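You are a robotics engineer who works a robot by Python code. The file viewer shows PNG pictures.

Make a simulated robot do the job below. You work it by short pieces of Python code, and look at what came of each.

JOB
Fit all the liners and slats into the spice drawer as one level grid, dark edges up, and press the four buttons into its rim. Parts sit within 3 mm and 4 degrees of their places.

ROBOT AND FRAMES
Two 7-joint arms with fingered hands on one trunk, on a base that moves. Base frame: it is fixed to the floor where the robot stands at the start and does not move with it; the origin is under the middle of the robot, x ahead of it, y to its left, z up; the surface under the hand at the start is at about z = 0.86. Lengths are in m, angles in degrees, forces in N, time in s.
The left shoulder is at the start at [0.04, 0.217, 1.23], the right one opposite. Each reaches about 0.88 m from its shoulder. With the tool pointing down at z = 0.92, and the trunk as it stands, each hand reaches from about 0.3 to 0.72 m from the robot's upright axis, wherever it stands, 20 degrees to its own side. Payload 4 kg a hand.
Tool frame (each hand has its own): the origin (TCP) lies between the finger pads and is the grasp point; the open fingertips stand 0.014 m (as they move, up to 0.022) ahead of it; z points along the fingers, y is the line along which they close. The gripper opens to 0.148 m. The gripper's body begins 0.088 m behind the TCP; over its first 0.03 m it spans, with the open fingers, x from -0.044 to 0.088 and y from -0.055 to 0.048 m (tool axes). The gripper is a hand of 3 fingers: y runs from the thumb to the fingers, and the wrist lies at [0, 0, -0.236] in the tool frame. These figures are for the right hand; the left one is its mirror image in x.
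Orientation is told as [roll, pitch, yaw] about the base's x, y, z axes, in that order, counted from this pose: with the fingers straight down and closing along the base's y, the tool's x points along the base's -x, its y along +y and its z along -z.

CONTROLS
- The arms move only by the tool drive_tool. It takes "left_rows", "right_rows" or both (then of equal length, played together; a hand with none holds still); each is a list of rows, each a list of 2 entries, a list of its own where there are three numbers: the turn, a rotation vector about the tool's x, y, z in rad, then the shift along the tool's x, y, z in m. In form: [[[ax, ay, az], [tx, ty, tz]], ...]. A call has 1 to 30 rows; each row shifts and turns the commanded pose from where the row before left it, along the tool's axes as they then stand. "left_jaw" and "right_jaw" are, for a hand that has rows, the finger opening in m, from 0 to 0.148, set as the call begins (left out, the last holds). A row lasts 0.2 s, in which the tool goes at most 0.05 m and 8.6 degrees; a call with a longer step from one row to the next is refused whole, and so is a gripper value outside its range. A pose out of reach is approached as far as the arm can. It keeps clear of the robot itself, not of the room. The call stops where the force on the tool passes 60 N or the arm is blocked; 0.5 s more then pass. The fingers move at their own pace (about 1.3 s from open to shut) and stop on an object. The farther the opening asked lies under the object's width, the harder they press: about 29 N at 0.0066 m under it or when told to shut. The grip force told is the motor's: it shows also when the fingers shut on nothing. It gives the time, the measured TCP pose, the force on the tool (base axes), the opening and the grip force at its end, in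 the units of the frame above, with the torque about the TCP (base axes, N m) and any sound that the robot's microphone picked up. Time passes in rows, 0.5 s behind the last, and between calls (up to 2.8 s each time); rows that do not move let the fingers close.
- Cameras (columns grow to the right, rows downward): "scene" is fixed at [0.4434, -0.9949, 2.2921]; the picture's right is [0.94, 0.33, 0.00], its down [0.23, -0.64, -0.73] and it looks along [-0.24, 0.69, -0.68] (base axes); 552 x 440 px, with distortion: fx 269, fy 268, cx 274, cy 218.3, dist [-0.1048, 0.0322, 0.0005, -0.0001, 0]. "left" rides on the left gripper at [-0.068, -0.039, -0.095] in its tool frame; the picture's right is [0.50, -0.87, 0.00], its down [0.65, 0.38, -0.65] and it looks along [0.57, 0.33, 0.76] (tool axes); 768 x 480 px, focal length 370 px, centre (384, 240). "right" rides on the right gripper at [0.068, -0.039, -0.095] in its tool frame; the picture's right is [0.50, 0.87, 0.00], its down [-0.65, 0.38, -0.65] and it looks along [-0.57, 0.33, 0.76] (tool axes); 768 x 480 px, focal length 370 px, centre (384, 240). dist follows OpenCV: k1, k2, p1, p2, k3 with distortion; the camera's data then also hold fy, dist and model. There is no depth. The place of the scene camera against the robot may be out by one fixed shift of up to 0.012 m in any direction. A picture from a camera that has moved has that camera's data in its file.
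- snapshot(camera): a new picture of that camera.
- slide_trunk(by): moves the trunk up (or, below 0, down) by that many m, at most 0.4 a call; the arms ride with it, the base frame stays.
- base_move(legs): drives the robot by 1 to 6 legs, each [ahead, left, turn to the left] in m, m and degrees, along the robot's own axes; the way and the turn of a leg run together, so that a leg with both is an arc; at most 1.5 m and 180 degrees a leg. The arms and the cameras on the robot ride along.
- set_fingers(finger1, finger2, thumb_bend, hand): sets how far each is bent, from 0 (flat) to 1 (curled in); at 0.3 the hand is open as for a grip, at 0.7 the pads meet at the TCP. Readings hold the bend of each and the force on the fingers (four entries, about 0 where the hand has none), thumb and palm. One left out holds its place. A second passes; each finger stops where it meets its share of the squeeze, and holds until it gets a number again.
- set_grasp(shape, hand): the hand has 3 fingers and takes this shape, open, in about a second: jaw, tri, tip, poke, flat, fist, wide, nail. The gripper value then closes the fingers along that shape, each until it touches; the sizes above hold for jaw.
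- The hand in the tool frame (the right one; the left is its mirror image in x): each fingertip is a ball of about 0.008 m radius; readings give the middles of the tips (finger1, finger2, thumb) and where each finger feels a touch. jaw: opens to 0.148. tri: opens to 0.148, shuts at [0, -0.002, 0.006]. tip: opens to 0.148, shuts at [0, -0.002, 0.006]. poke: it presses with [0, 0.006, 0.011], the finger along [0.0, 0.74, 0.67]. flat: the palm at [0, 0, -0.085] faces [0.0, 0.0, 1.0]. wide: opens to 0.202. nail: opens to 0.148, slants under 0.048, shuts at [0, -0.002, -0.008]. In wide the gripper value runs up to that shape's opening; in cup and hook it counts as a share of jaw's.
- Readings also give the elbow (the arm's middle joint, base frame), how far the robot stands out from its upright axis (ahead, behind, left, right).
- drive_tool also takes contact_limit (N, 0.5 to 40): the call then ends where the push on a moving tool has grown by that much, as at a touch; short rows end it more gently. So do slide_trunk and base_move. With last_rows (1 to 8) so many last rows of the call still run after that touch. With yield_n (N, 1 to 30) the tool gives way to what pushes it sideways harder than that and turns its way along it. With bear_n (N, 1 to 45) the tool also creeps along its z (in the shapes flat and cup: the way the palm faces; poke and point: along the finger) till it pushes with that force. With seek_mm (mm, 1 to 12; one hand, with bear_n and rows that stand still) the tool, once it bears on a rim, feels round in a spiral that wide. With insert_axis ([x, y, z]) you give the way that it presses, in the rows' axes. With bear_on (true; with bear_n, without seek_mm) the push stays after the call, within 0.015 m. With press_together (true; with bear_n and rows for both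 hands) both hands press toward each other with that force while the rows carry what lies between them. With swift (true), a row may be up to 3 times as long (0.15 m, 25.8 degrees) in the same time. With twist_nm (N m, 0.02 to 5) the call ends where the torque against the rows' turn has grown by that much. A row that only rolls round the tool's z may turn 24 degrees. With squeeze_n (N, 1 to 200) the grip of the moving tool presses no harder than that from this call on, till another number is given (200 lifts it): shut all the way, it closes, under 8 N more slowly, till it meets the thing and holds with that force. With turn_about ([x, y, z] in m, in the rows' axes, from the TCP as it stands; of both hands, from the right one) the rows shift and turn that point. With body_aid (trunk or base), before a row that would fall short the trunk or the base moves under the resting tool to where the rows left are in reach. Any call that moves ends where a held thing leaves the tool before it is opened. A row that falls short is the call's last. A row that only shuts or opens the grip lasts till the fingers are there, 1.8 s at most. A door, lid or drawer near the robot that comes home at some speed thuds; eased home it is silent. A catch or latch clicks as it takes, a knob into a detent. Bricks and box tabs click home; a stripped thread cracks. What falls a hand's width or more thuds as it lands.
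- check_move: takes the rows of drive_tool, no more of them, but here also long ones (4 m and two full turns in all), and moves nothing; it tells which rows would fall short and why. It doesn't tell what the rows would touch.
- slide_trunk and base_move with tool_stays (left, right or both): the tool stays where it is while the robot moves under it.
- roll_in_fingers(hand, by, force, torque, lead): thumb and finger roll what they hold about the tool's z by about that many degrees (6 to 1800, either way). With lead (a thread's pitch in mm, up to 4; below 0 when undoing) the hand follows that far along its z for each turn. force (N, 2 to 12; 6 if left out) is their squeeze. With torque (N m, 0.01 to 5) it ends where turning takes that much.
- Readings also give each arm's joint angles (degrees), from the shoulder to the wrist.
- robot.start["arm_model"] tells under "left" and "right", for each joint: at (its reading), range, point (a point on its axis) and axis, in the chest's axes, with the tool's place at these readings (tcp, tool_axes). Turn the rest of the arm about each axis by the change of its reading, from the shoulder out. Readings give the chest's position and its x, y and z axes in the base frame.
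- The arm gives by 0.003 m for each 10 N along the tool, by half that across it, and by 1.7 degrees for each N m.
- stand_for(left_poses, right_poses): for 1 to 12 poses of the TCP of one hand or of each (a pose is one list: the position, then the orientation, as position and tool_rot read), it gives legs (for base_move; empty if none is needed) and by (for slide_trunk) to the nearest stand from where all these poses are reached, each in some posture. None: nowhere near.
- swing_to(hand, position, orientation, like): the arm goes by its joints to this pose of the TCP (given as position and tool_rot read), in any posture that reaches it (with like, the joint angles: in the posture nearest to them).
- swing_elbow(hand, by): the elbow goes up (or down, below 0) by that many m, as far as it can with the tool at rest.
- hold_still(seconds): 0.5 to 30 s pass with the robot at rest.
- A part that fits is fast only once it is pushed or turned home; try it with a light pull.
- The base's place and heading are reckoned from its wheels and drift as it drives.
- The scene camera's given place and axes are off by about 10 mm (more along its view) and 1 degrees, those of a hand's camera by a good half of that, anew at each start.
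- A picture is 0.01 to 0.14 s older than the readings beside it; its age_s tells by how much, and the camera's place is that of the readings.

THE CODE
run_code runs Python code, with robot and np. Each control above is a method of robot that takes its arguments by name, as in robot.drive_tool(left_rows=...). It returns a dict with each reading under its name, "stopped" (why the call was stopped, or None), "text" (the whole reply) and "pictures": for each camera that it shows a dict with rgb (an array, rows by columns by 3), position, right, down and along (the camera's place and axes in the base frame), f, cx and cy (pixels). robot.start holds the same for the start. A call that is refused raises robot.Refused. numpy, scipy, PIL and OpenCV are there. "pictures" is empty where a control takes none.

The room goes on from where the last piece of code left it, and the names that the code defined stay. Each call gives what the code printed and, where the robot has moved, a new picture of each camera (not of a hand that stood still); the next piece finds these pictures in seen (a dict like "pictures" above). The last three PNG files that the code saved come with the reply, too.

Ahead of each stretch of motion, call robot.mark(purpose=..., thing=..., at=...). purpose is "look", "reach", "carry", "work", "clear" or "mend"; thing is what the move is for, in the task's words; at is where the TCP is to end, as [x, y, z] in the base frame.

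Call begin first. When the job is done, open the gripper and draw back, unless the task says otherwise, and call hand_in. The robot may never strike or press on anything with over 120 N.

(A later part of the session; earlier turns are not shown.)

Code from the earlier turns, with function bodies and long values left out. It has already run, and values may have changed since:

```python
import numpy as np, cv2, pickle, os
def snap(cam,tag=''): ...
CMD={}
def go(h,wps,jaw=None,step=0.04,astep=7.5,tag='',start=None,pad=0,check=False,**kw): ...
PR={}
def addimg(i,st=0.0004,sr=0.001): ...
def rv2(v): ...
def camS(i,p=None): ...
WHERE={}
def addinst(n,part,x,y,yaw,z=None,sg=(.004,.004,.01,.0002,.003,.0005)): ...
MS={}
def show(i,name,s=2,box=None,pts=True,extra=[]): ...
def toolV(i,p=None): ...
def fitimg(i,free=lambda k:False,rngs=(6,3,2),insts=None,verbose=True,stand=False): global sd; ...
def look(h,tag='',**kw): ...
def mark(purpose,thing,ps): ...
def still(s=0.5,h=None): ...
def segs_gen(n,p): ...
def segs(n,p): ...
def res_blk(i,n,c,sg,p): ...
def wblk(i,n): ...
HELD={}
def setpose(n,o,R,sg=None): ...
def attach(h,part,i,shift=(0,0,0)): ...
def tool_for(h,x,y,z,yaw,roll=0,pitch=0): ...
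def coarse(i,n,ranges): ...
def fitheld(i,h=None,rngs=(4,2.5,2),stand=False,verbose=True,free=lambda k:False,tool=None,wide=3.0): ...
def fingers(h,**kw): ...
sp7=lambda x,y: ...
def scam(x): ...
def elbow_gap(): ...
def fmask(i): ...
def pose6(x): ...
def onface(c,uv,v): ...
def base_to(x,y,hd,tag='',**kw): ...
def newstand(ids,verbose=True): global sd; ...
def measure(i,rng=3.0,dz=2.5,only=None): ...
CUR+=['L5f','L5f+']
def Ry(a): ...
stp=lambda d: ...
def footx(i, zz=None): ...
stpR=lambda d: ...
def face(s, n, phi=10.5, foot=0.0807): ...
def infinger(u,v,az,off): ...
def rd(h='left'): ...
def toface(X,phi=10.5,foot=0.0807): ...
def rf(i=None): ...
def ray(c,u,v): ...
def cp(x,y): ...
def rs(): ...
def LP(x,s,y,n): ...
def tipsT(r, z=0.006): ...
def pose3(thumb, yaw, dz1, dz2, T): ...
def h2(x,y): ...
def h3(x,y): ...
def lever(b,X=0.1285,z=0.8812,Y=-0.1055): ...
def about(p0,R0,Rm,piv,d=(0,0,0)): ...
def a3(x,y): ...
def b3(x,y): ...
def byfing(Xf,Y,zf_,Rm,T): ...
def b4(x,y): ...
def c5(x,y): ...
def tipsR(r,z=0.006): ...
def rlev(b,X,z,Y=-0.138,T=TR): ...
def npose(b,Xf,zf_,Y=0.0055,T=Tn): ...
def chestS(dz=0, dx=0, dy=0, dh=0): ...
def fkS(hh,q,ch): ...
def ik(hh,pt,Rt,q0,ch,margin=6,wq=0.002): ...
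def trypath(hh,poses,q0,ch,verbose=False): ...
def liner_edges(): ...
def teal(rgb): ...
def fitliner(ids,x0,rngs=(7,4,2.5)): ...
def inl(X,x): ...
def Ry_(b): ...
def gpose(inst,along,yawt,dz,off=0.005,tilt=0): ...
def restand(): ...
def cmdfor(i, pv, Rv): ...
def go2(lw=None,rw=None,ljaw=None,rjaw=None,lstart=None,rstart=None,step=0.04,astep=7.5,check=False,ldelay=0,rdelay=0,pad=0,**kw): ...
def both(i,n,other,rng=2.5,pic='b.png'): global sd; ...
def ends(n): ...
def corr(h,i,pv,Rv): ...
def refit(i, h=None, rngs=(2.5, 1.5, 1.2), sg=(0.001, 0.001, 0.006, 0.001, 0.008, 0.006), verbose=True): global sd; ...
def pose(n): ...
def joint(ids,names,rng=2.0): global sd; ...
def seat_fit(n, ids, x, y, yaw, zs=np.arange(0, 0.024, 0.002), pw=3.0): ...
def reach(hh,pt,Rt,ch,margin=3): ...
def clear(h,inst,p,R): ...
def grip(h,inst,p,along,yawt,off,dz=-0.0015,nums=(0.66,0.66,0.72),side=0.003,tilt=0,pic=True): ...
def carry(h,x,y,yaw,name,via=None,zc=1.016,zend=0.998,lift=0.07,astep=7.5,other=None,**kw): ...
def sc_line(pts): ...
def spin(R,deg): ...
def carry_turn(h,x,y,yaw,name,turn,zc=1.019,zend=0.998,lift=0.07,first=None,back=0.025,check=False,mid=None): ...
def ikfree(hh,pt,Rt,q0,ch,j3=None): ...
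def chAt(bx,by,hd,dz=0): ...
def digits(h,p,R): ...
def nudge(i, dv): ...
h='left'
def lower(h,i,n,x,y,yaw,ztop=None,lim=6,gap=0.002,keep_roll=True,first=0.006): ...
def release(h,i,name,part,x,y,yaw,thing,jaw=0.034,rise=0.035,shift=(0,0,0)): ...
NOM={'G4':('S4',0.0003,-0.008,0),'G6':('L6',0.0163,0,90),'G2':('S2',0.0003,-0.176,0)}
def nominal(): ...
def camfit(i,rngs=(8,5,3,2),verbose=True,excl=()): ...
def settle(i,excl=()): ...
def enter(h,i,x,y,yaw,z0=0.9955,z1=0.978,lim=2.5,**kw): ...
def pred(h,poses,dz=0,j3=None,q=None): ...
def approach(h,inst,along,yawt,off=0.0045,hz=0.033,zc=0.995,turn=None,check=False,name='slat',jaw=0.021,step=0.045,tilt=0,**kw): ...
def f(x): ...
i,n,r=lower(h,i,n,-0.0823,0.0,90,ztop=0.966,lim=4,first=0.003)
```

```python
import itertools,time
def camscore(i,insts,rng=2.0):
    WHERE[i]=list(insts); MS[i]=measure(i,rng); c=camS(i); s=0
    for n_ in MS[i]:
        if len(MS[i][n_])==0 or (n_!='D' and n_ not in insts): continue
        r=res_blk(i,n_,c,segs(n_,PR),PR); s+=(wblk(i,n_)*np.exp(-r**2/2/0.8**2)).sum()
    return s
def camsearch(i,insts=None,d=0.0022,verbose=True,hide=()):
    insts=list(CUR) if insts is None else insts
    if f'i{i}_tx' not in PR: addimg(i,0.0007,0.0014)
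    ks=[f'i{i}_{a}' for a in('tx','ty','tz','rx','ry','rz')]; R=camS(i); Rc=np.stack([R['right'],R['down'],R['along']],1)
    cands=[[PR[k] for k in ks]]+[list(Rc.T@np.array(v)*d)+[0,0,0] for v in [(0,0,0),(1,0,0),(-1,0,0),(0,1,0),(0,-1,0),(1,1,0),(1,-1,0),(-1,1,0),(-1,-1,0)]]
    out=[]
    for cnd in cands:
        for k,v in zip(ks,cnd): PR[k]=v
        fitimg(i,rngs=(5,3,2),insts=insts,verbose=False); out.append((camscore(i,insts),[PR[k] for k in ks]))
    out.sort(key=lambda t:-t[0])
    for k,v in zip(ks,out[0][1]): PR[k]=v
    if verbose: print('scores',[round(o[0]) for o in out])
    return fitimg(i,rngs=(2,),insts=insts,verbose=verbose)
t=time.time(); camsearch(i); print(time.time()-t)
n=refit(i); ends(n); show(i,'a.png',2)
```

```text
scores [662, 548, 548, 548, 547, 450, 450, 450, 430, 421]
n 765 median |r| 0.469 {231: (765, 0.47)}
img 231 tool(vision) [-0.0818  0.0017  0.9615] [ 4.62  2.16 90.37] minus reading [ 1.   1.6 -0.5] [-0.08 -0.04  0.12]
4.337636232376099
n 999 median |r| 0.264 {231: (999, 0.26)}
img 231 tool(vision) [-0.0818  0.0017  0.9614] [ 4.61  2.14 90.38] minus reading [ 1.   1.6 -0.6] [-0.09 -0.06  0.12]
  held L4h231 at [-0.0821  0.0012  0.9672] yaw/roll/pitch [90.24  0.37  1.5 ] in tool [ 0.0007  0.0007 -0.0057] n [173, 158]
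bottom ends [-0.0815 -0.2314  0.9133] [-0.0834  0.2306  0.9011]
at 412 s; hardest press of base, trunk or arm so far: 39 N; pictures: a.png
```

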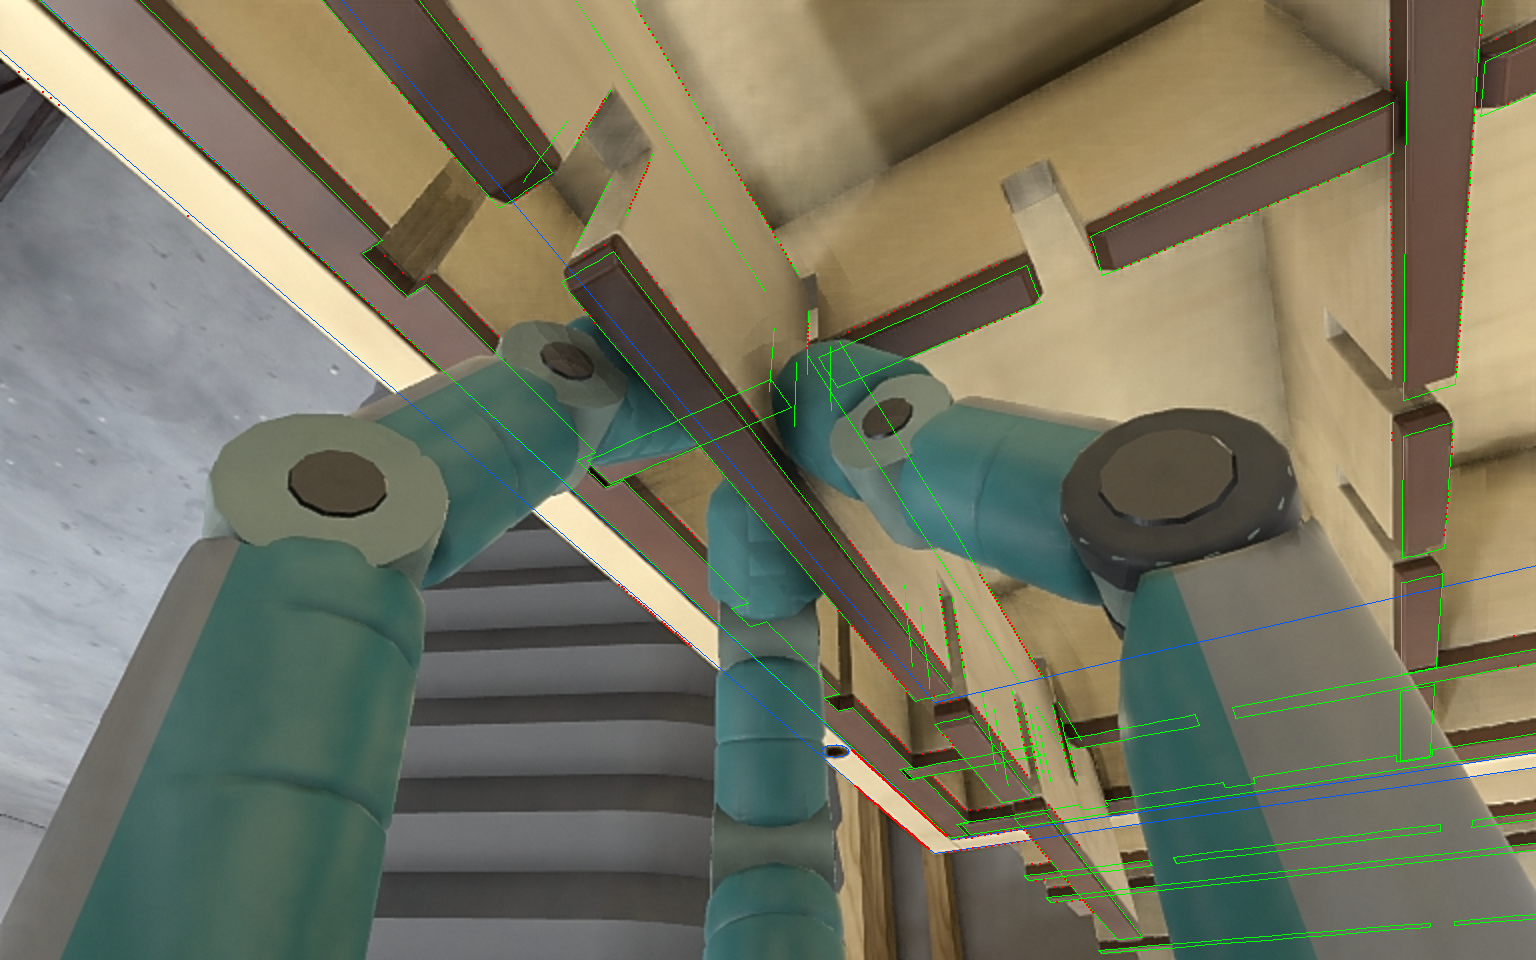

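```python
def heldview(h,wide=1.0):
    e=snap(h); i=e['id']; camsearch(i,verbose=False); n=fitheld(i,wide=wide); ends(n); show(i,'a.png',2); print('vision-cmd',np.round((toolV(i)[0]-CMD[h][0])*1e3,1)); return i,n
def lower(h,i,n,x,y,yaw,ztop=None,lim=6,gap=0.002,keep_roll=True,first=0.006):
    roll=np.degrees(PR[n+'.roll']) if keep_roll else 0
    if abs(((np.degrees(PR[n+'.yaw'])-yaw+180)%360)-180)>90: raise Exception('yaw')
    if ztop is None:
        pv,Rv=tool_for(h,x,y,0.95,yaw,roll=roll); zt=digits(h,pv,Rv)[:,0,2].mean()
        ztop=0.95+(0.9312+0.009+gap-zt)
    pa,Ra=corr(h,i,*tool_for(h,x,y,ztop,yaw,roll=roll)); p0,R0=CMD[h]
    a=pa.copy(); a[2]=p0[2]-first
    print('ztop',round(ztop,4))
    r=go(h,[(a,Ra,0.003),(pa,Ra,0.004)],start=CMD[h],contact_limit=lim)
    rd(h); i,n=heldview(h); return i,n,r
def enter(h,i,x,y,yaw,z0=0.9955,z1=0.978,lim=2.5,**kw):
    pa,Ra=corr(h,i,*tool_for(h,x,y,z0,yaw,**kw))
    r=go(h,[(pa,Ra,0.003),(pa+[0,0,-0.002],Ra,0.001),(pa+[0,0,z1-z0],Ra,0.003)],start=CMD[h],contact_limit=lim)
    rd(h); i,n=heldview(h,1.5); return i,n,r
i,n,r=lower(h,i,n,-0.0823,0.0003,90.15,lim=6,first=0.002,gap=0.0015)
```

```text
ztop 0.9526
t 413.9 left [0.5398, 0.2331, 0.9475] [4.6, 0.9, 86.9] F [0.5, 0.2, -0.3] T [0.01, -0.01, 0.02] w 0.0074 gf 23.1 q [105.4, 99.1, -105.1, 141.5, -124.5, 113.7, 28.0] chest z 1.1901 stopped: None
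    left joints allow a turn about the tool's z of: [200.0, -160.0]
    hardest press of base, trunk or arm so far: 39 N
    stops so far: 4
tips [[-0.0132, 0.0081, 0.0055], [0.0127, 0.0077, 0.0063], [-0.0003, -0.0095, 0.0052]] w 0.0074 ff [11.7, 10.9, 0.0, 0.0, 23.6, 0.0] bend [0.66, 0.66, 0.68]
left_touch: [[-0.0135, 0.0026, 0.0066], [0.0132, 0.0032, 0.0059], [-0.0007, -0.0056, 0.005]]
  coarse 0.57 (array([0.25, 0.2 ]), 0) 0.57 [0. 0.] [0. 0. 0.]
n 1038 median |r| 0.372 {232: (1038, 0.37)}
img 232 tool(vision) [-8.230e-02  7.000e-04  9.486e-01] [ 4.44  0.86 89.88] minus reading [1.7 1.  1.1] [-0.16 -0.04  0.02]
  held L4h232 at [-0.0824  0.      0.9543] yaw/roll/pitch [9.016e+01 4.000e-02 5.100e-01] sd [0.11, 0.07, 0.15, 0.04, 0.1, 0.08] in tool [ 0.0008  0.0006 -0.0057] n [171, 138]
bottom ends [-0.0818 -0.2316  0.8964] [-0.0831  0.2305  0.8922]
vision-cmd [1.1 0.7 2.2]
at 414 s; hardest press of base, trunk or arm so far: 39 N; pictures: scene, left, a.png
```

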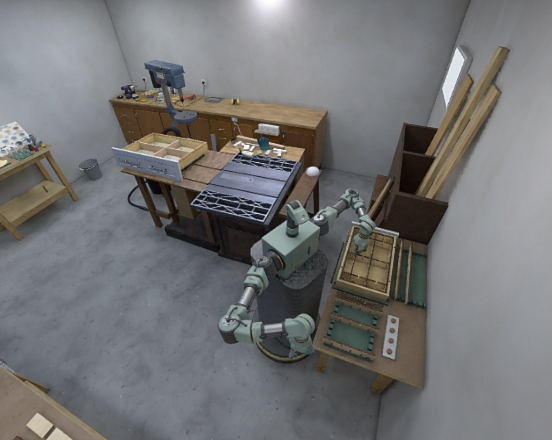

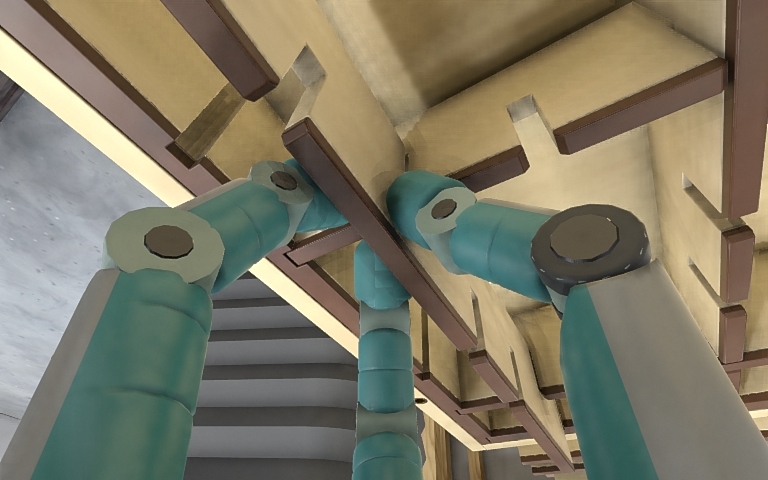

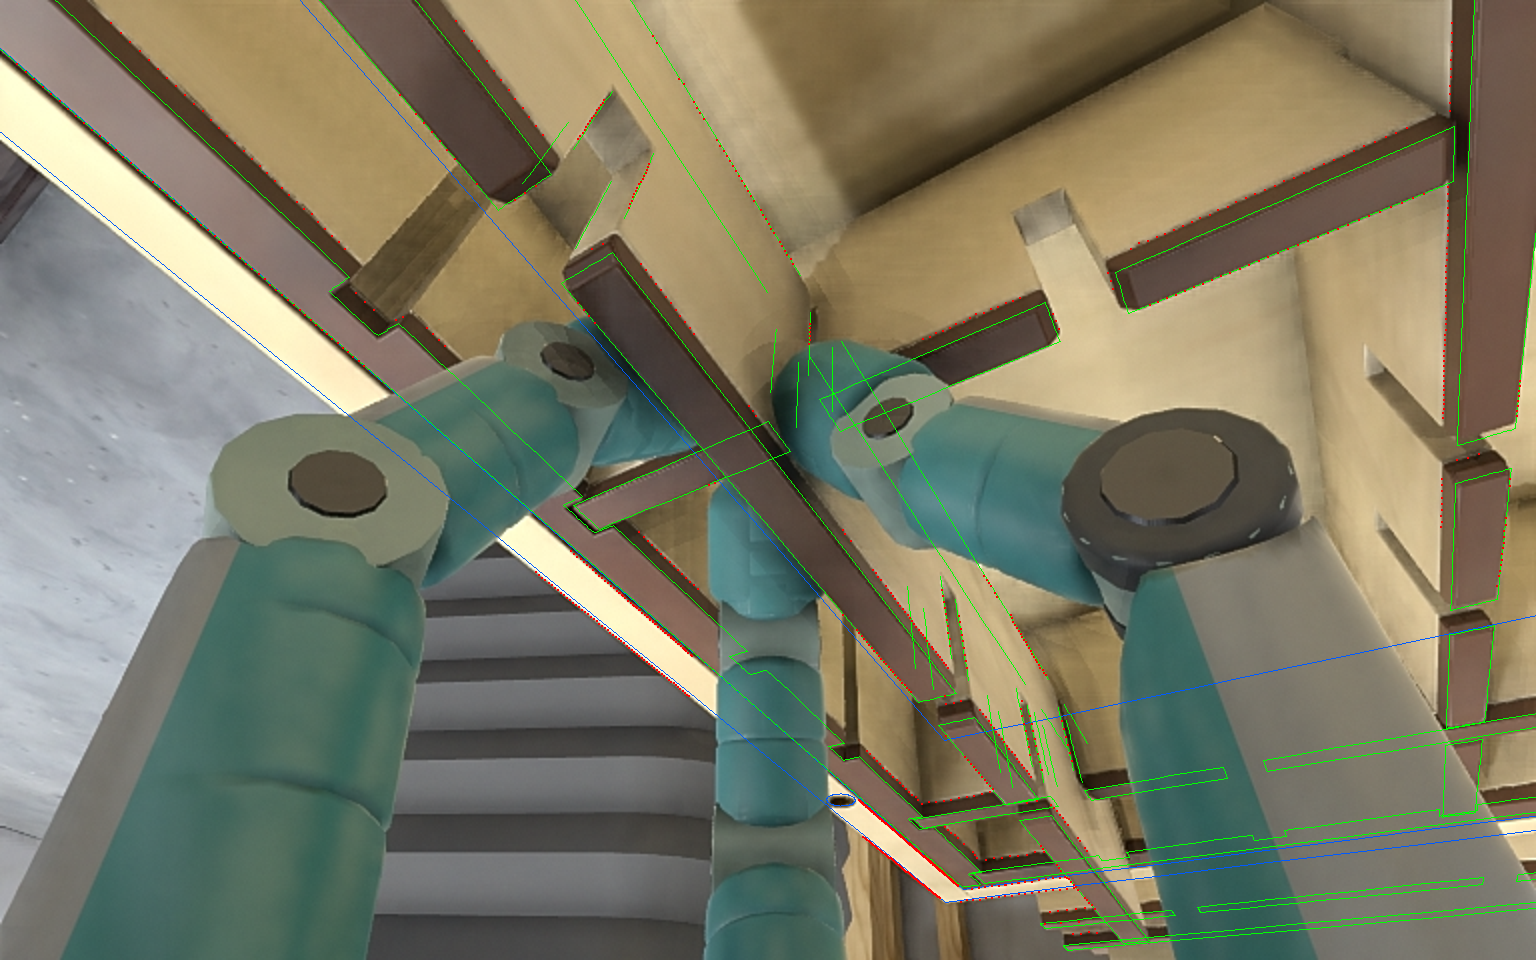

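```python
def release(h,i,name,part,x,y,yaw,thing,jaw=0.034,rise=0.035,shift=(0,0,0)):
    p0,R0=CMD[h]; s=np.array(shift,float)
    mark('clear',thing,toolV(i)[0]+[0,0,rise])
    r=go(h,[(p0+s+[0,0,0.001],R0,max(0.0005,np.linalg.norm(s)/2+1e-4)),(p0+s+[0,0,0.004],R0,0.003),(p0+s+[0,0,rise],R0,0.016)],start=CMD[h],jaw=jaw)
    print([l for l in r['text'].split('\n') if 'sound' in l.lower()])
    HELD[h]=None; addinst(name,part,x,y,yaw,z=0.9312)
    e=snap(h); i=e['id']; camsearch(i); CUR.append(name)
    seat_fit(name,[i],x,y,yaw); show(i,'a.png',2); return i
i=release(h,i,'G14','L4',-0.0822,0,90,'long slat')
```

```text
t 416.2 left [0.5393, 0.2344, 0.9806] [4.6, 0.9, 86.9] F [-0.3, 0.5, 0.2] T [-0.03, 0.02, -0.03] w 0.0355 gf 0.0 q [106.9, 99.0, -98.2, 141.4, -122.4, 121.8, 24.1] chest z 1.1901 stopped: None
    left joints allow a turn about the tool's z of: [200.0, -150.0]
    hardest press of base, trunk or arm so far: 39 N
    stops so far: 4
[]
scores [850, 848, 847, 847, 758, 595, 593, 593, 417, 217]
n 902 median |r| 0.484 {233: (902, 0.48)}
img 233 tool(vision) [-0.0842  0.0021  0.9816] [ 4.26  0.84 89.86] minus reading [0.3 1.1 1. ] [-0.34 -0.06 -0.  ]
G14 [-8.220e-02  3.000e-04  9.309e-01] yaw/roll/pitch [ 9.01e+01 -1.00e-02 -4.00e-02]
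  end heights over flush mm [-0.4 -0.1] coarse 0.0 0.0
at 416 s; hardest press of base, trunk or arm so far: 39 N; pictures: scene, left, a.png
```

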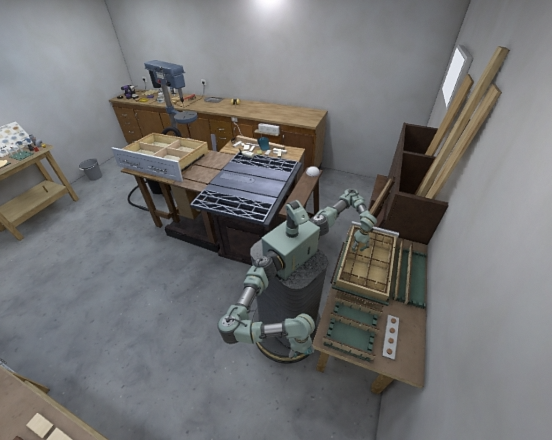

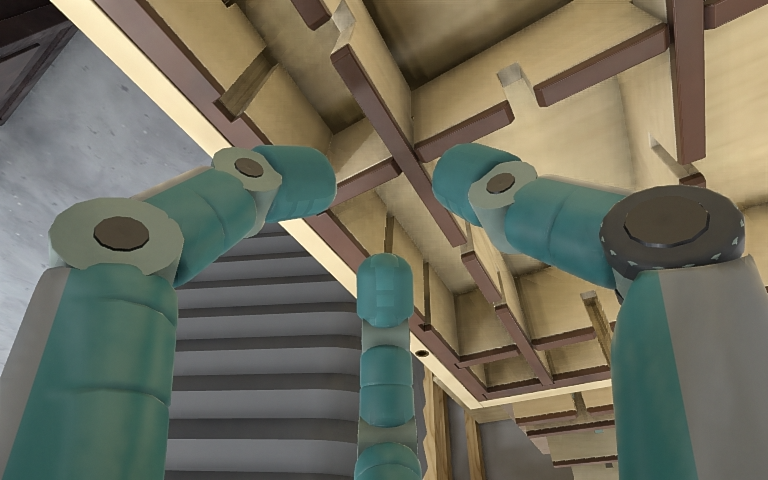

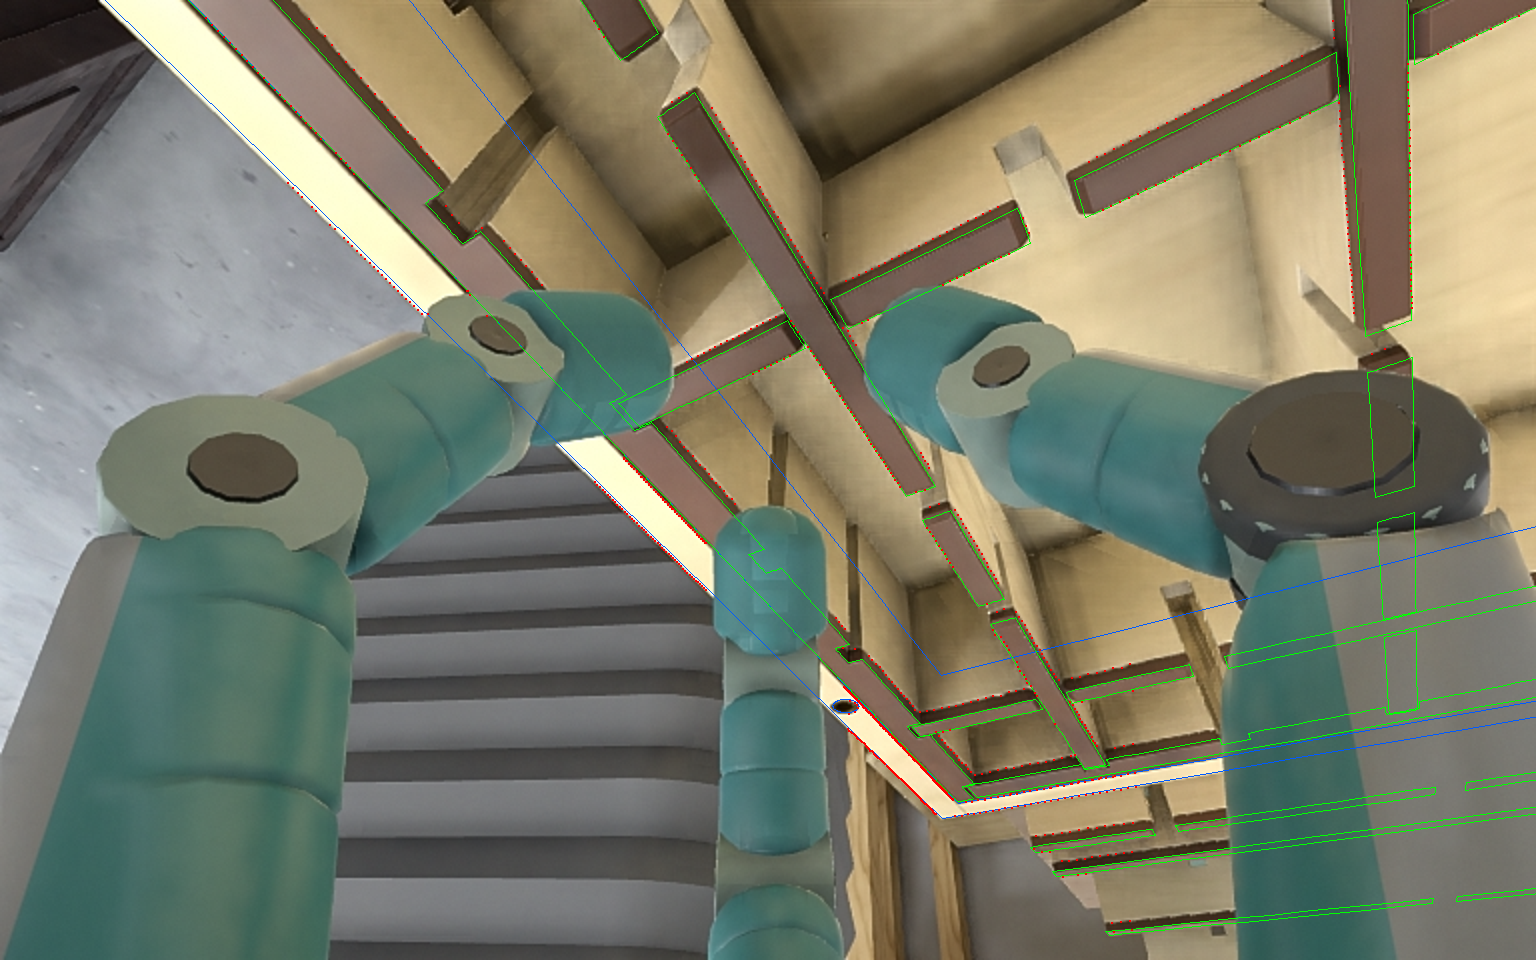

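```python
NOM['G14']=('L4',-0.0822,0,90); nominal()
r=approach(h,'S9',0,0,check=True)
if 'every row' in r['text']:
    r=approach(h,'S9',0,0,name='short slat')
    i,p,R=look(h,rngs=(10,6,3,2)); p,R=camsearch(i); clear(h,'S9',p,R); show(i,'a.png',2); print('vision-cmd',np.round((p-CMD[h][0])*1e3,1))
```

```text
15 every row is in reach
left fingertips at the last pose, as now bent (base frame): [[0.63, -0.074, 0.954], [0.587, -0.072, 0.954], [0.607, -0.111, 0.954]]
t 419.8 left [0.6099, -0.0867, 0.9588] [-0.3, 0.2, -3.2] F [-0.3, -0.4, 0.2] T [0.05, 0.02, 0.0] w 0.0219 gf 0.1 q [100.7, 37.0, -104.4, 118.5, -114.5, 94.1, -15.5] chest z 1.1962 stopped: None
    left joints allow a turn about the tool's z of: [160.0, -220.0]
    hardest press of base, trunk or arm so far: 39 N
    stops so far: 4
n 636 median |r| 0.366 {234: (636, 0.37)}
img 234 tool(vision) [ 0.0012 -0.3153  0.9579] [-0.11  0.15 -0.16] minus reading [-1.3  0.7 -0.9] [ 0.19 -0.05  0.08]
scores [671, 670, 670, 669, 661, 660, 657, 176, 173, 167]
n 637 median |r| 0.367 {234: (637, 0.36)}
img 234 tool(vision) [ 0.0012 -0.3153  0.9579] [-0.11  0.16 -0.16] minus reading [-1.3  0.7 -0.9] [ 0.19 -0.04  0.08]
  tip along -16.4  gap 2.0  height 27.9
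  tip along 14.6  gap 1.1  height 27.1
  tip along -1.0  gap 1.9  height 27.1
vision-cmd [ 1.2 -0.2  0.1]
at 420 s; hardest press of base, trunk or arm so far: 39 N; pictures: scene, left, a.png
```

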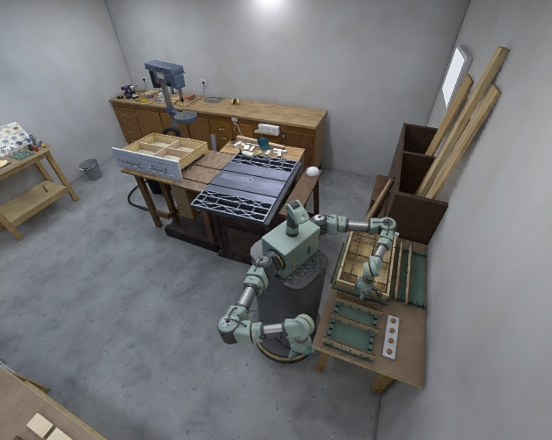

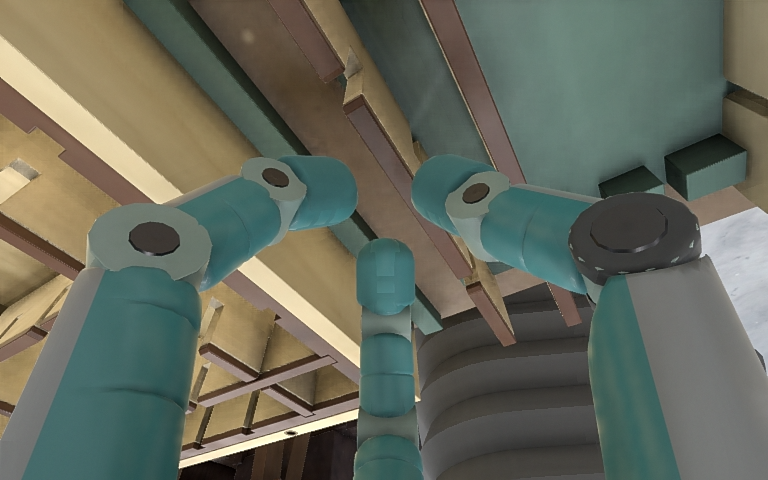

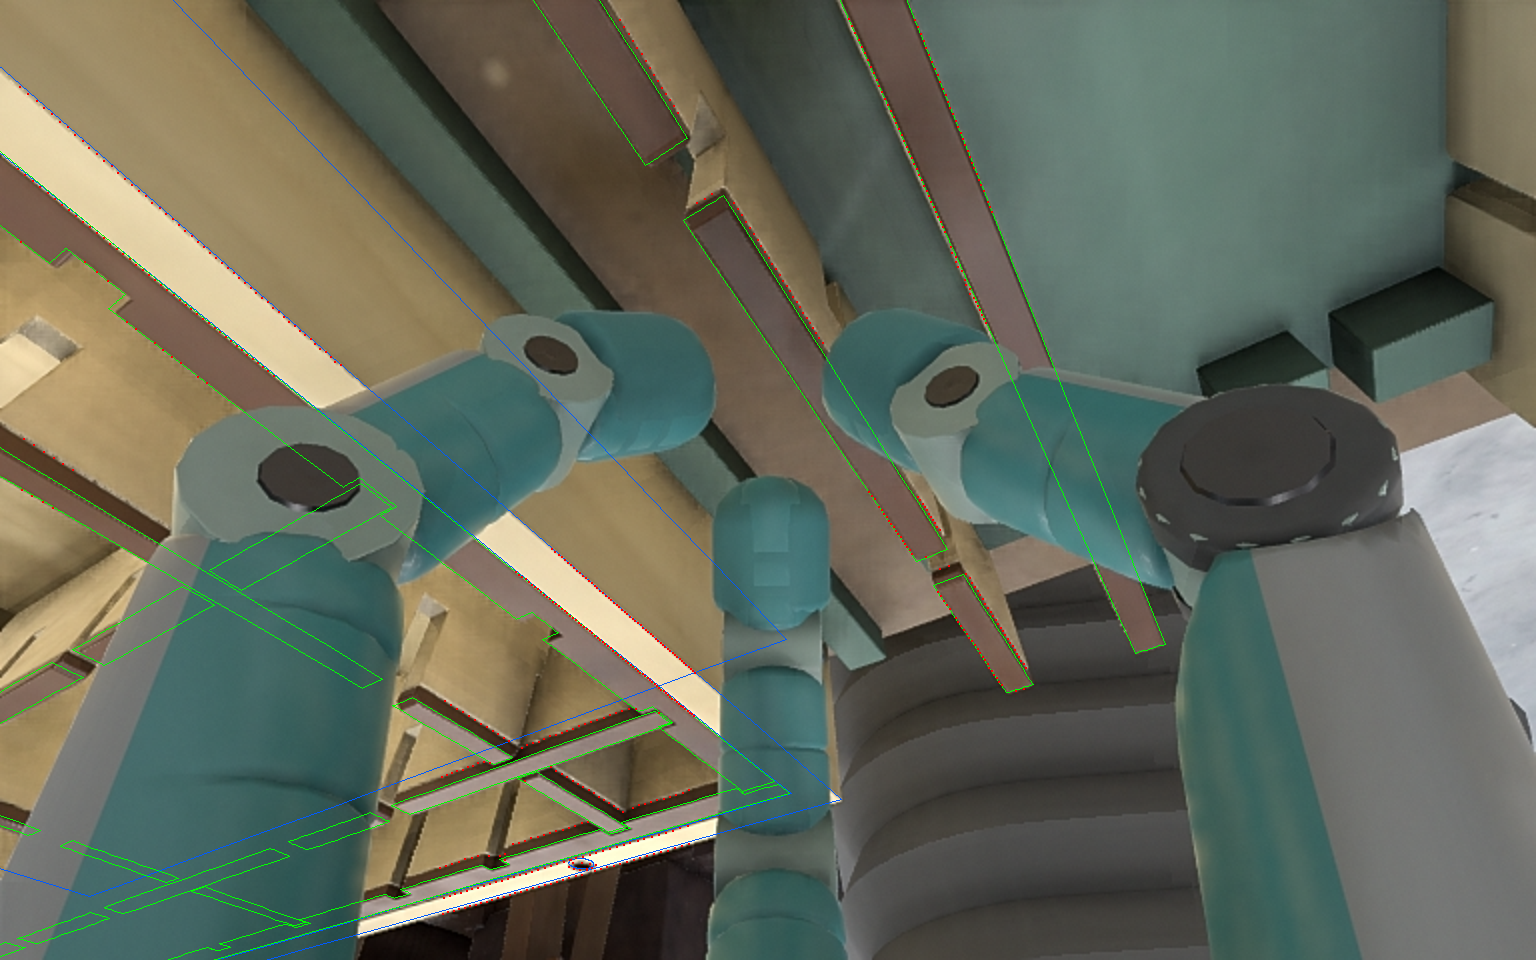

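```python
res=grip(h,'S9',p,0,0,0.0042,dz=-0.002); print(res)
if res:
    i,n=res
    r=carry_turn(h,0.0,-0.068,0,'short slat',180,check=True)
```

```text
t 422.2 left [0.6053, -0.0897, 0.9224] [-0.3, 0.2, -3.0] F [0.3, 0.5, -0.3] T [-0.03, 0.0, -0.02] w 0.0219 gf 0.1 q [96.6, 36.2, -105.8, 118.6, -118.3, 91.4, -12.7] chest z 1.1962 stopped: None
    left joints allow a turn about the tool's z of: [160.0, -220.0]
    hardest press of base, trunk or arm so far: 39 N
    stops so far: 4
tips [[-0.0153, 0.0097, 0.0051], [0.0157, 0.0088, 0.006], [0.0001, -0.018, 0.006]] w 0.0219 ff [0.1, 0.1, 0.0, 0.0, 0.0, 0.0] bend [0.65, 0.64, 0.64]
t 423.5 left [0.6058, -0.0902, 0.9248] [-0.3, 0.2, -3.2] F [0.9, 1.5, 2.3] T [0.0, 0.0, -0.03] w 0.0075 gf 23.6 q [96.7, 36.1, -105.8, 118.5, -118.2, 91.5, -12.8] chest z 1.1962 stopped: None
    hardest press of base, trunk or arm so far: 39 N
    stops so far: 4
   tips [[-0.0139, 0.0103, 0.0066], [0.0141, 0.0098, 0.0073], [0.0, -0.0079, 0.0059]] ff [12.1, 11.6, 0.0, 0.1, 23.7, 0.1] bend [0.65, 0.64, 0.7] [[-0.0143, 0.0046, 0.0066], [0.0139, 0.005, 0.0068], [0.0004, -0.0034, 0.0071]]
  coarse 0.51 (array([-0.25,  0.1 ]), -0.0005) 0.51 [ 0.2 -0.3] [-0.0004 -0.001   0.001 ]
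n 600 median |r| 0.232 {235: (600, 0.23)}
img 235 tool(vision) [-0.0019 -0.3178  0.9242] [-0.15  0.21 -0.13] minus reading [-0.5  1.9 -0.6] [0.15 0.01 0.12]
  held S9h235 at [-3.000e-04 -3.157e-01  9.236e-01] yaw/roll/pitch [180.21   4.15  -0.71] sd [0.23, 0.1, 0.23, 0.07, 0.12, 0.11] in tool [-0.0015  0.0022  0.0007] n [180, 86]
(235, 'S9h235')
28 every row is in reach
left fingertips at the last pose, as now bent (base frame): [[0.608, 0.154, 0.993], [0.636, 0.152, 0.993], [0.623, 0.171, 0.993]]
at 424 s; hardest press of base, trunk or arm so far: 39 N; pictures: scene, left, a.png
```

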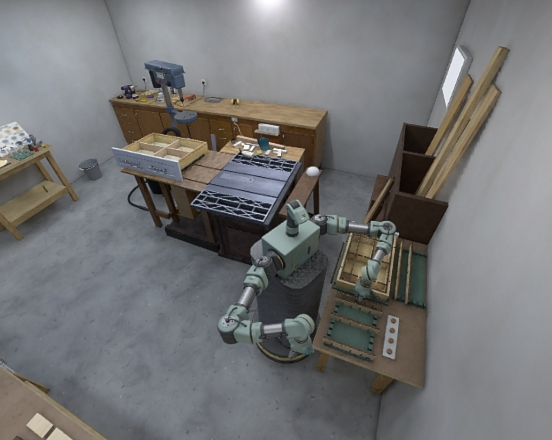

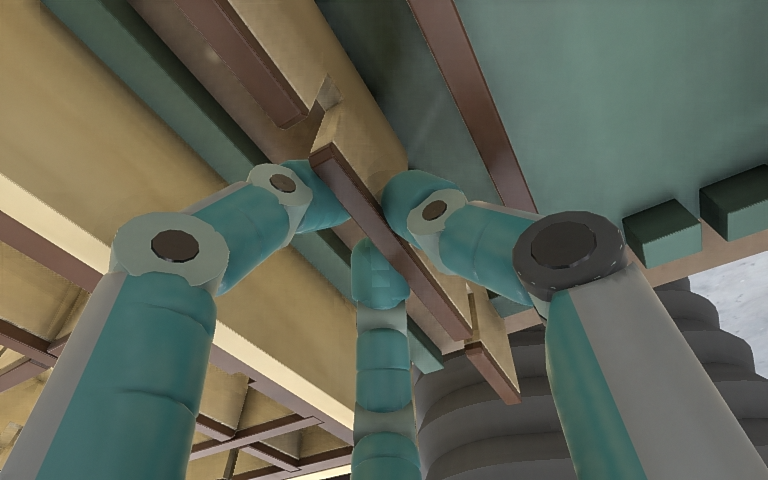

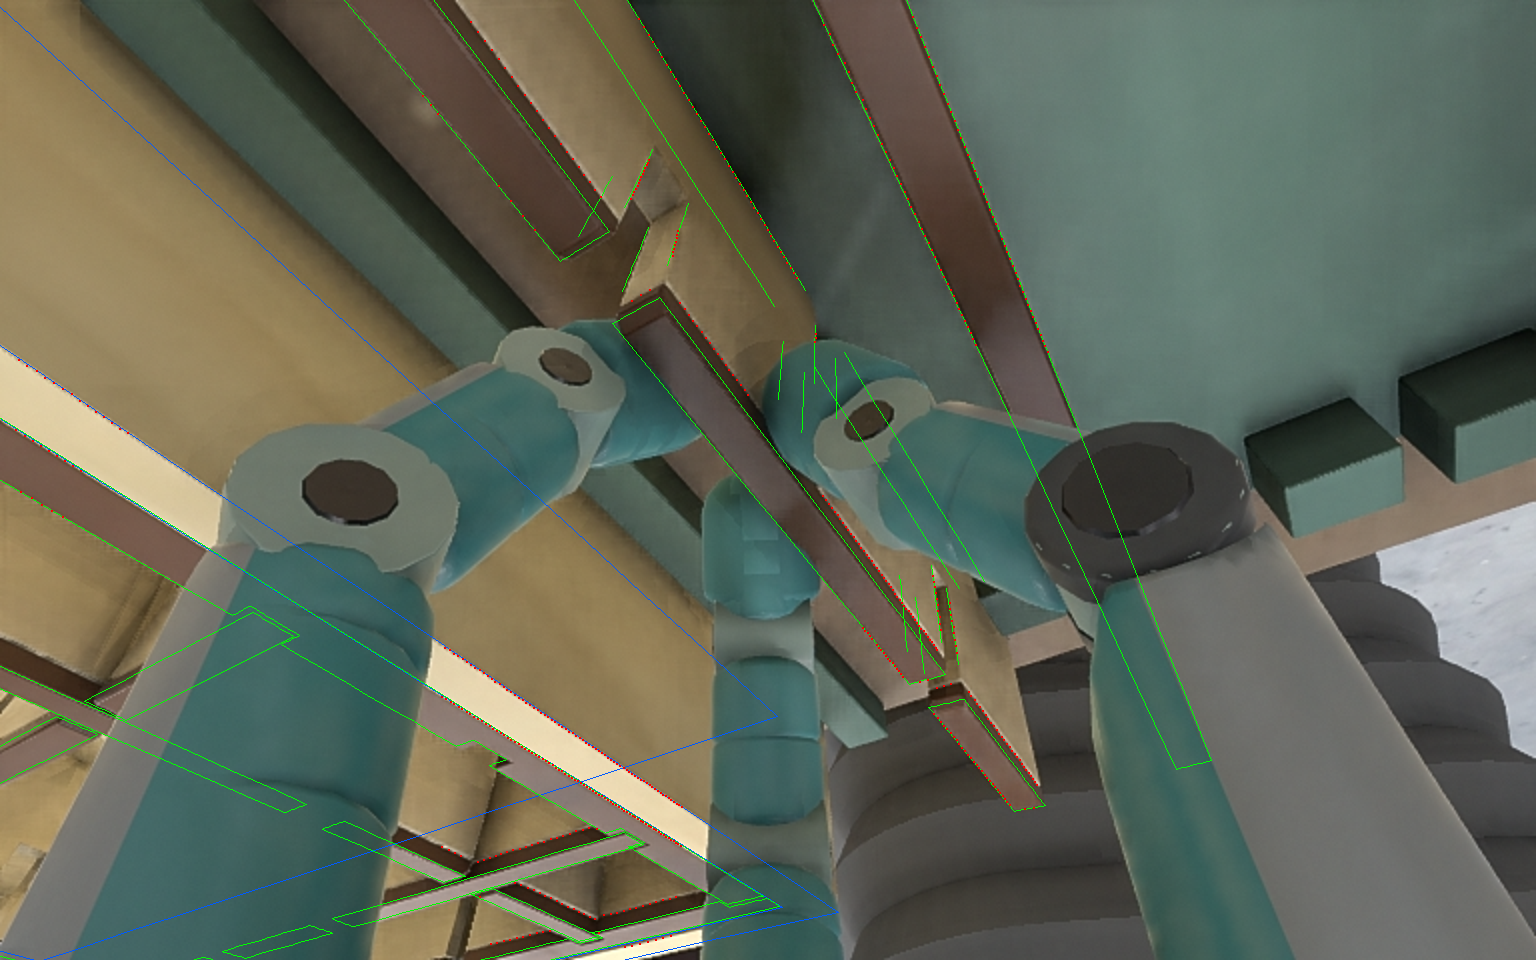

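```python
part,d,Q=HELD[h]; HELD[h]=(part,d,Q@rv2([np.radians(-2.0),0,0.]))
i,n=carry_turn(h,0.0,-0.068,0,'short slat',180); camsearch(i); n=fitheld(i,wide=2); ends(n); show(i,'a.png',2); print('vision-cmd',np.round((toolV(i)[0]-CMD[h][0])*1e3,1))
```

```text
t 429.7 left [0.6237, 0.1653, 1.0007] [2.4, -0.7, 176.7] F [0.4, 0.9, -0.1] T [-0.01, 0.01, 0.0] w 0.0075 gf 23.9 q [99.1, 82.4, -90.3, 129.9, -120.3, 114.9, 122.3] chest z 1.1932 stopped: None
    left joints allow a turn about the tool's z of: [290.0, -50.0]
    hardest press of base, trunk or arm so far: 39 N
    stops so far: 4
tips [[-0.0139, 0.0103, 0.0066], [0.0141, 0.0098, 0.0073], [0.0, -0.0079, 0.0059]] w 0.0075 ff [11.9, 11.7, 0.1, 0.1, 23.5, 0.1] bend [0.65, 0.65, 0.7]
left_touch: [[-0.0139, 0.0046, 0.0068], [0.0139, 0.0047, 0.0068], [0.0008, -0.0035, 0.0068]]
  coarse 0.63 (array([ 0.25, -0.2 ]), 0.0005) 0.63 [0. 0.] [0. 0. 0.]
n 1160 median |r| 0.215 {236: (1160, 0.21)}
img 236 tool(vision) [ 0.0038 -0.0631  1.001 ] [  2.2   -0.71 179.62] minus reading [0.5 0.5 0.3] [-0.2  -0.01 -0.04]
  held S9h236 at [ 0.002  -0.0649  1.0004] yaw/roll/pitch [ 0.16  1.69 -0.13] sd [0.09, 0.1, 0.2, 0.05, 0.11, 0.1] in tool [-0.0017  0.0018  0.0007] n [214, 82]
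bottom ends [-0.1295 -0.0635  0.9402] [ 0.1338 -0.0628  0.9407]
scores [1061, 1061, 1060, 1060, 1060, 1058, 1052, 638, 637, 542]
n 877 median |r| 0.253 {236: (877, 0.25)}
img 236 tool(vision) [ 0.0038 -0.0632  1.001 ] [  2.2   -0.71 179.62] minus reading [0.4 0.5 0.3] [-0.2  -0.01 -0.04]
  coarse 0.61 (array([-0.25,  0.4 ]), 0) 0.62 [-0.2  0.3] [0.0004 0.001  0.    ]
n 1163 median |r| 0.207 {236: (1163, 0.21)}
img 236 tool(vision) [ 0.0038 -0.0631  1.001 ] [  2.2   -0.71 179.62] minus reading [0.5 0.5 0.3] [-0.2  -0.01 -0.04]
  held S9h236 at [ 0.0024 -0.0648  1.0006] yaw/roll/pitch [-0.02  1.55  0.26] sd [0.09, 0.11, 0.21, 0.06, 0.11, 0.12] in tool [-0.0014  0.0017  0.0005] n [217, 82]
bottom ends [-0.1296 -0.0632  0.9413] [ 0.1338 -0.0632  0.9401]
vision-cmd [2.2 2.7 2.5]
at 430 s; hardest press of base, trunk or arm so far: 39 N; pictures: scene, left, a.png
```

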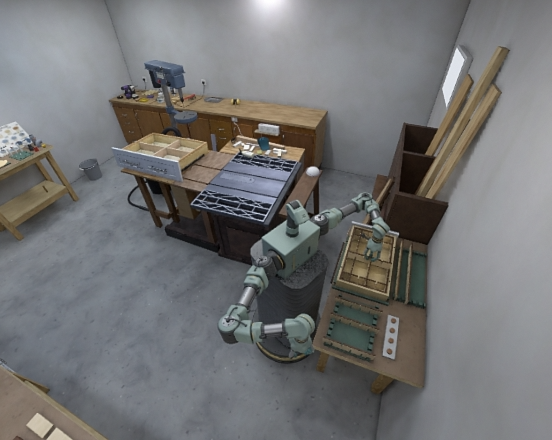

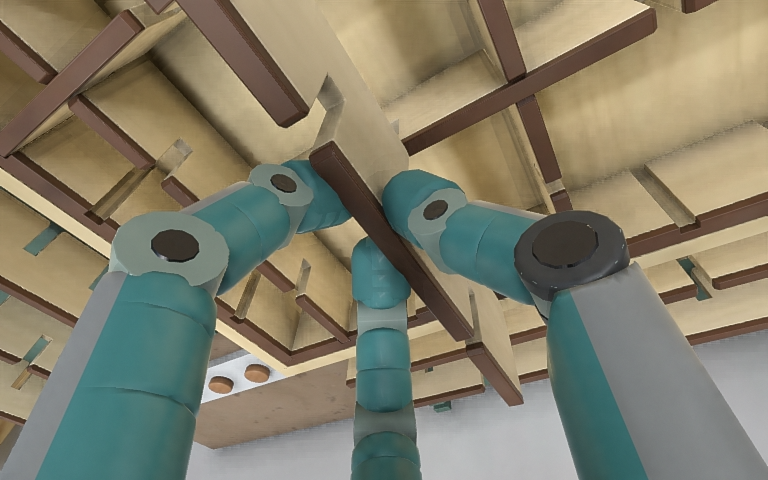

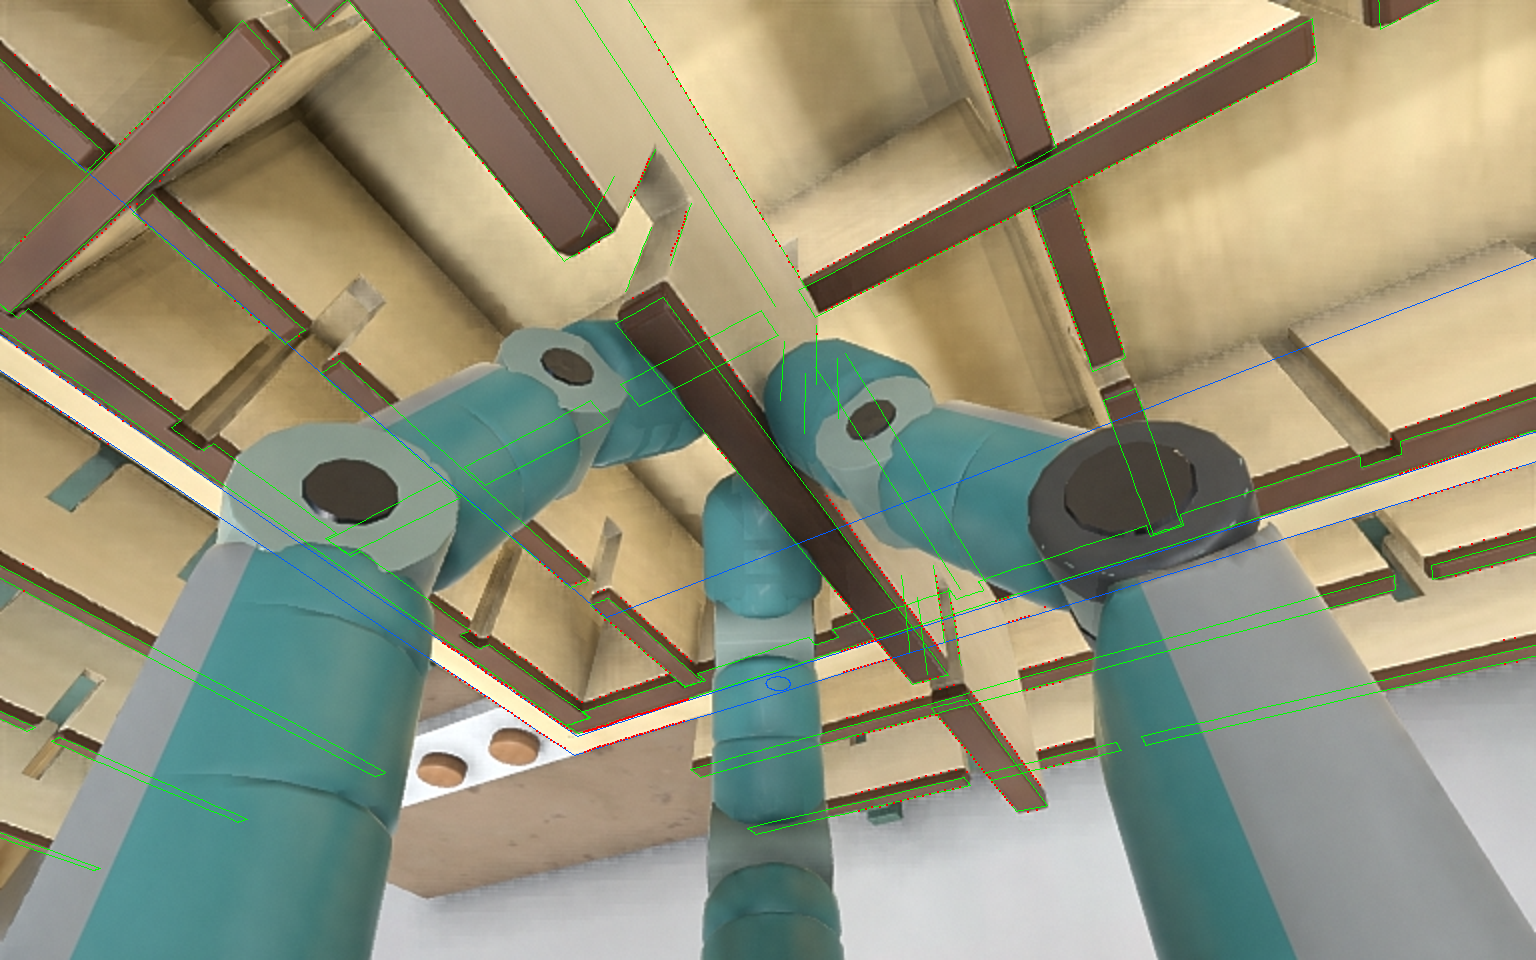

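```python
i,n,r=enter(h,i,0.0002,-0.068+0.0005,0)
```

```text
t 432.4 left [0.6215, 0.1608, 0.9763] [3.7, -0.2, 176.7] F [-0.3, -1.0, -0.2] T [0.0, 0.0, 0.02] w 0.0075 gf 24.1 q [95.1, 83.3, -91.2, 131.3, -120.3, 108.0, 125.9] chest z 1.1932 stopped: None
    left joints allow a turn about the tool's z of: [300.0, -40.0]
    hardest press of base, trunk or arm so far: 39 N
    stops so far: 4
tips [[-0.0139, 0.0103, 0.0066], [0.0141, 0.0098, 0.0073], [0.0, -0.0079, 0.0059]] w 0.0075 ff [12.0, 11.7, 0.0, 0.0, 23.6, 0.0] bend [0.65, 0.65, 0.7]
left_touch: [[-0.0141, 0.0047, 0.0074], [0.0149, 0.0044, 0.0073], [-0.0003, -0.0032, 0.0075]]
  coarse 0.6 (array([ 0.25, -0.3 ]), 0) 0.6 [0. 0.] [0. 0. 0.]
n 1192 median |r| 0.219 {237: (1192, 0.22)}
img 237 tool(vision) [ 0.001  -0.067   0.9768] [  3.5   -0.2  179.64] minus reading [-0.3  1.3  0.5] [-0.2  -0.   -0.02]
  held S9h237 at [-3.000e-04 -6.860e-02  9.765e-01] yaw/roll/pitch [-0.01  0.17 -0.15] sd [0.09, 0.11, 0.22, 0.07, 0.11, 0.13] in tool [-0.0013  0.0016  0.0004] n [208, 64]
bottom ends [-0.1318 -0.0684  0.9162] [ 0.1315 -0.0685  0.9169]
vision-cmd [1.6 1.5 0.9]
at 432 s; hardest press of base, trunk or arm so far: 39 N; pictures: scene, left, a.png
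```

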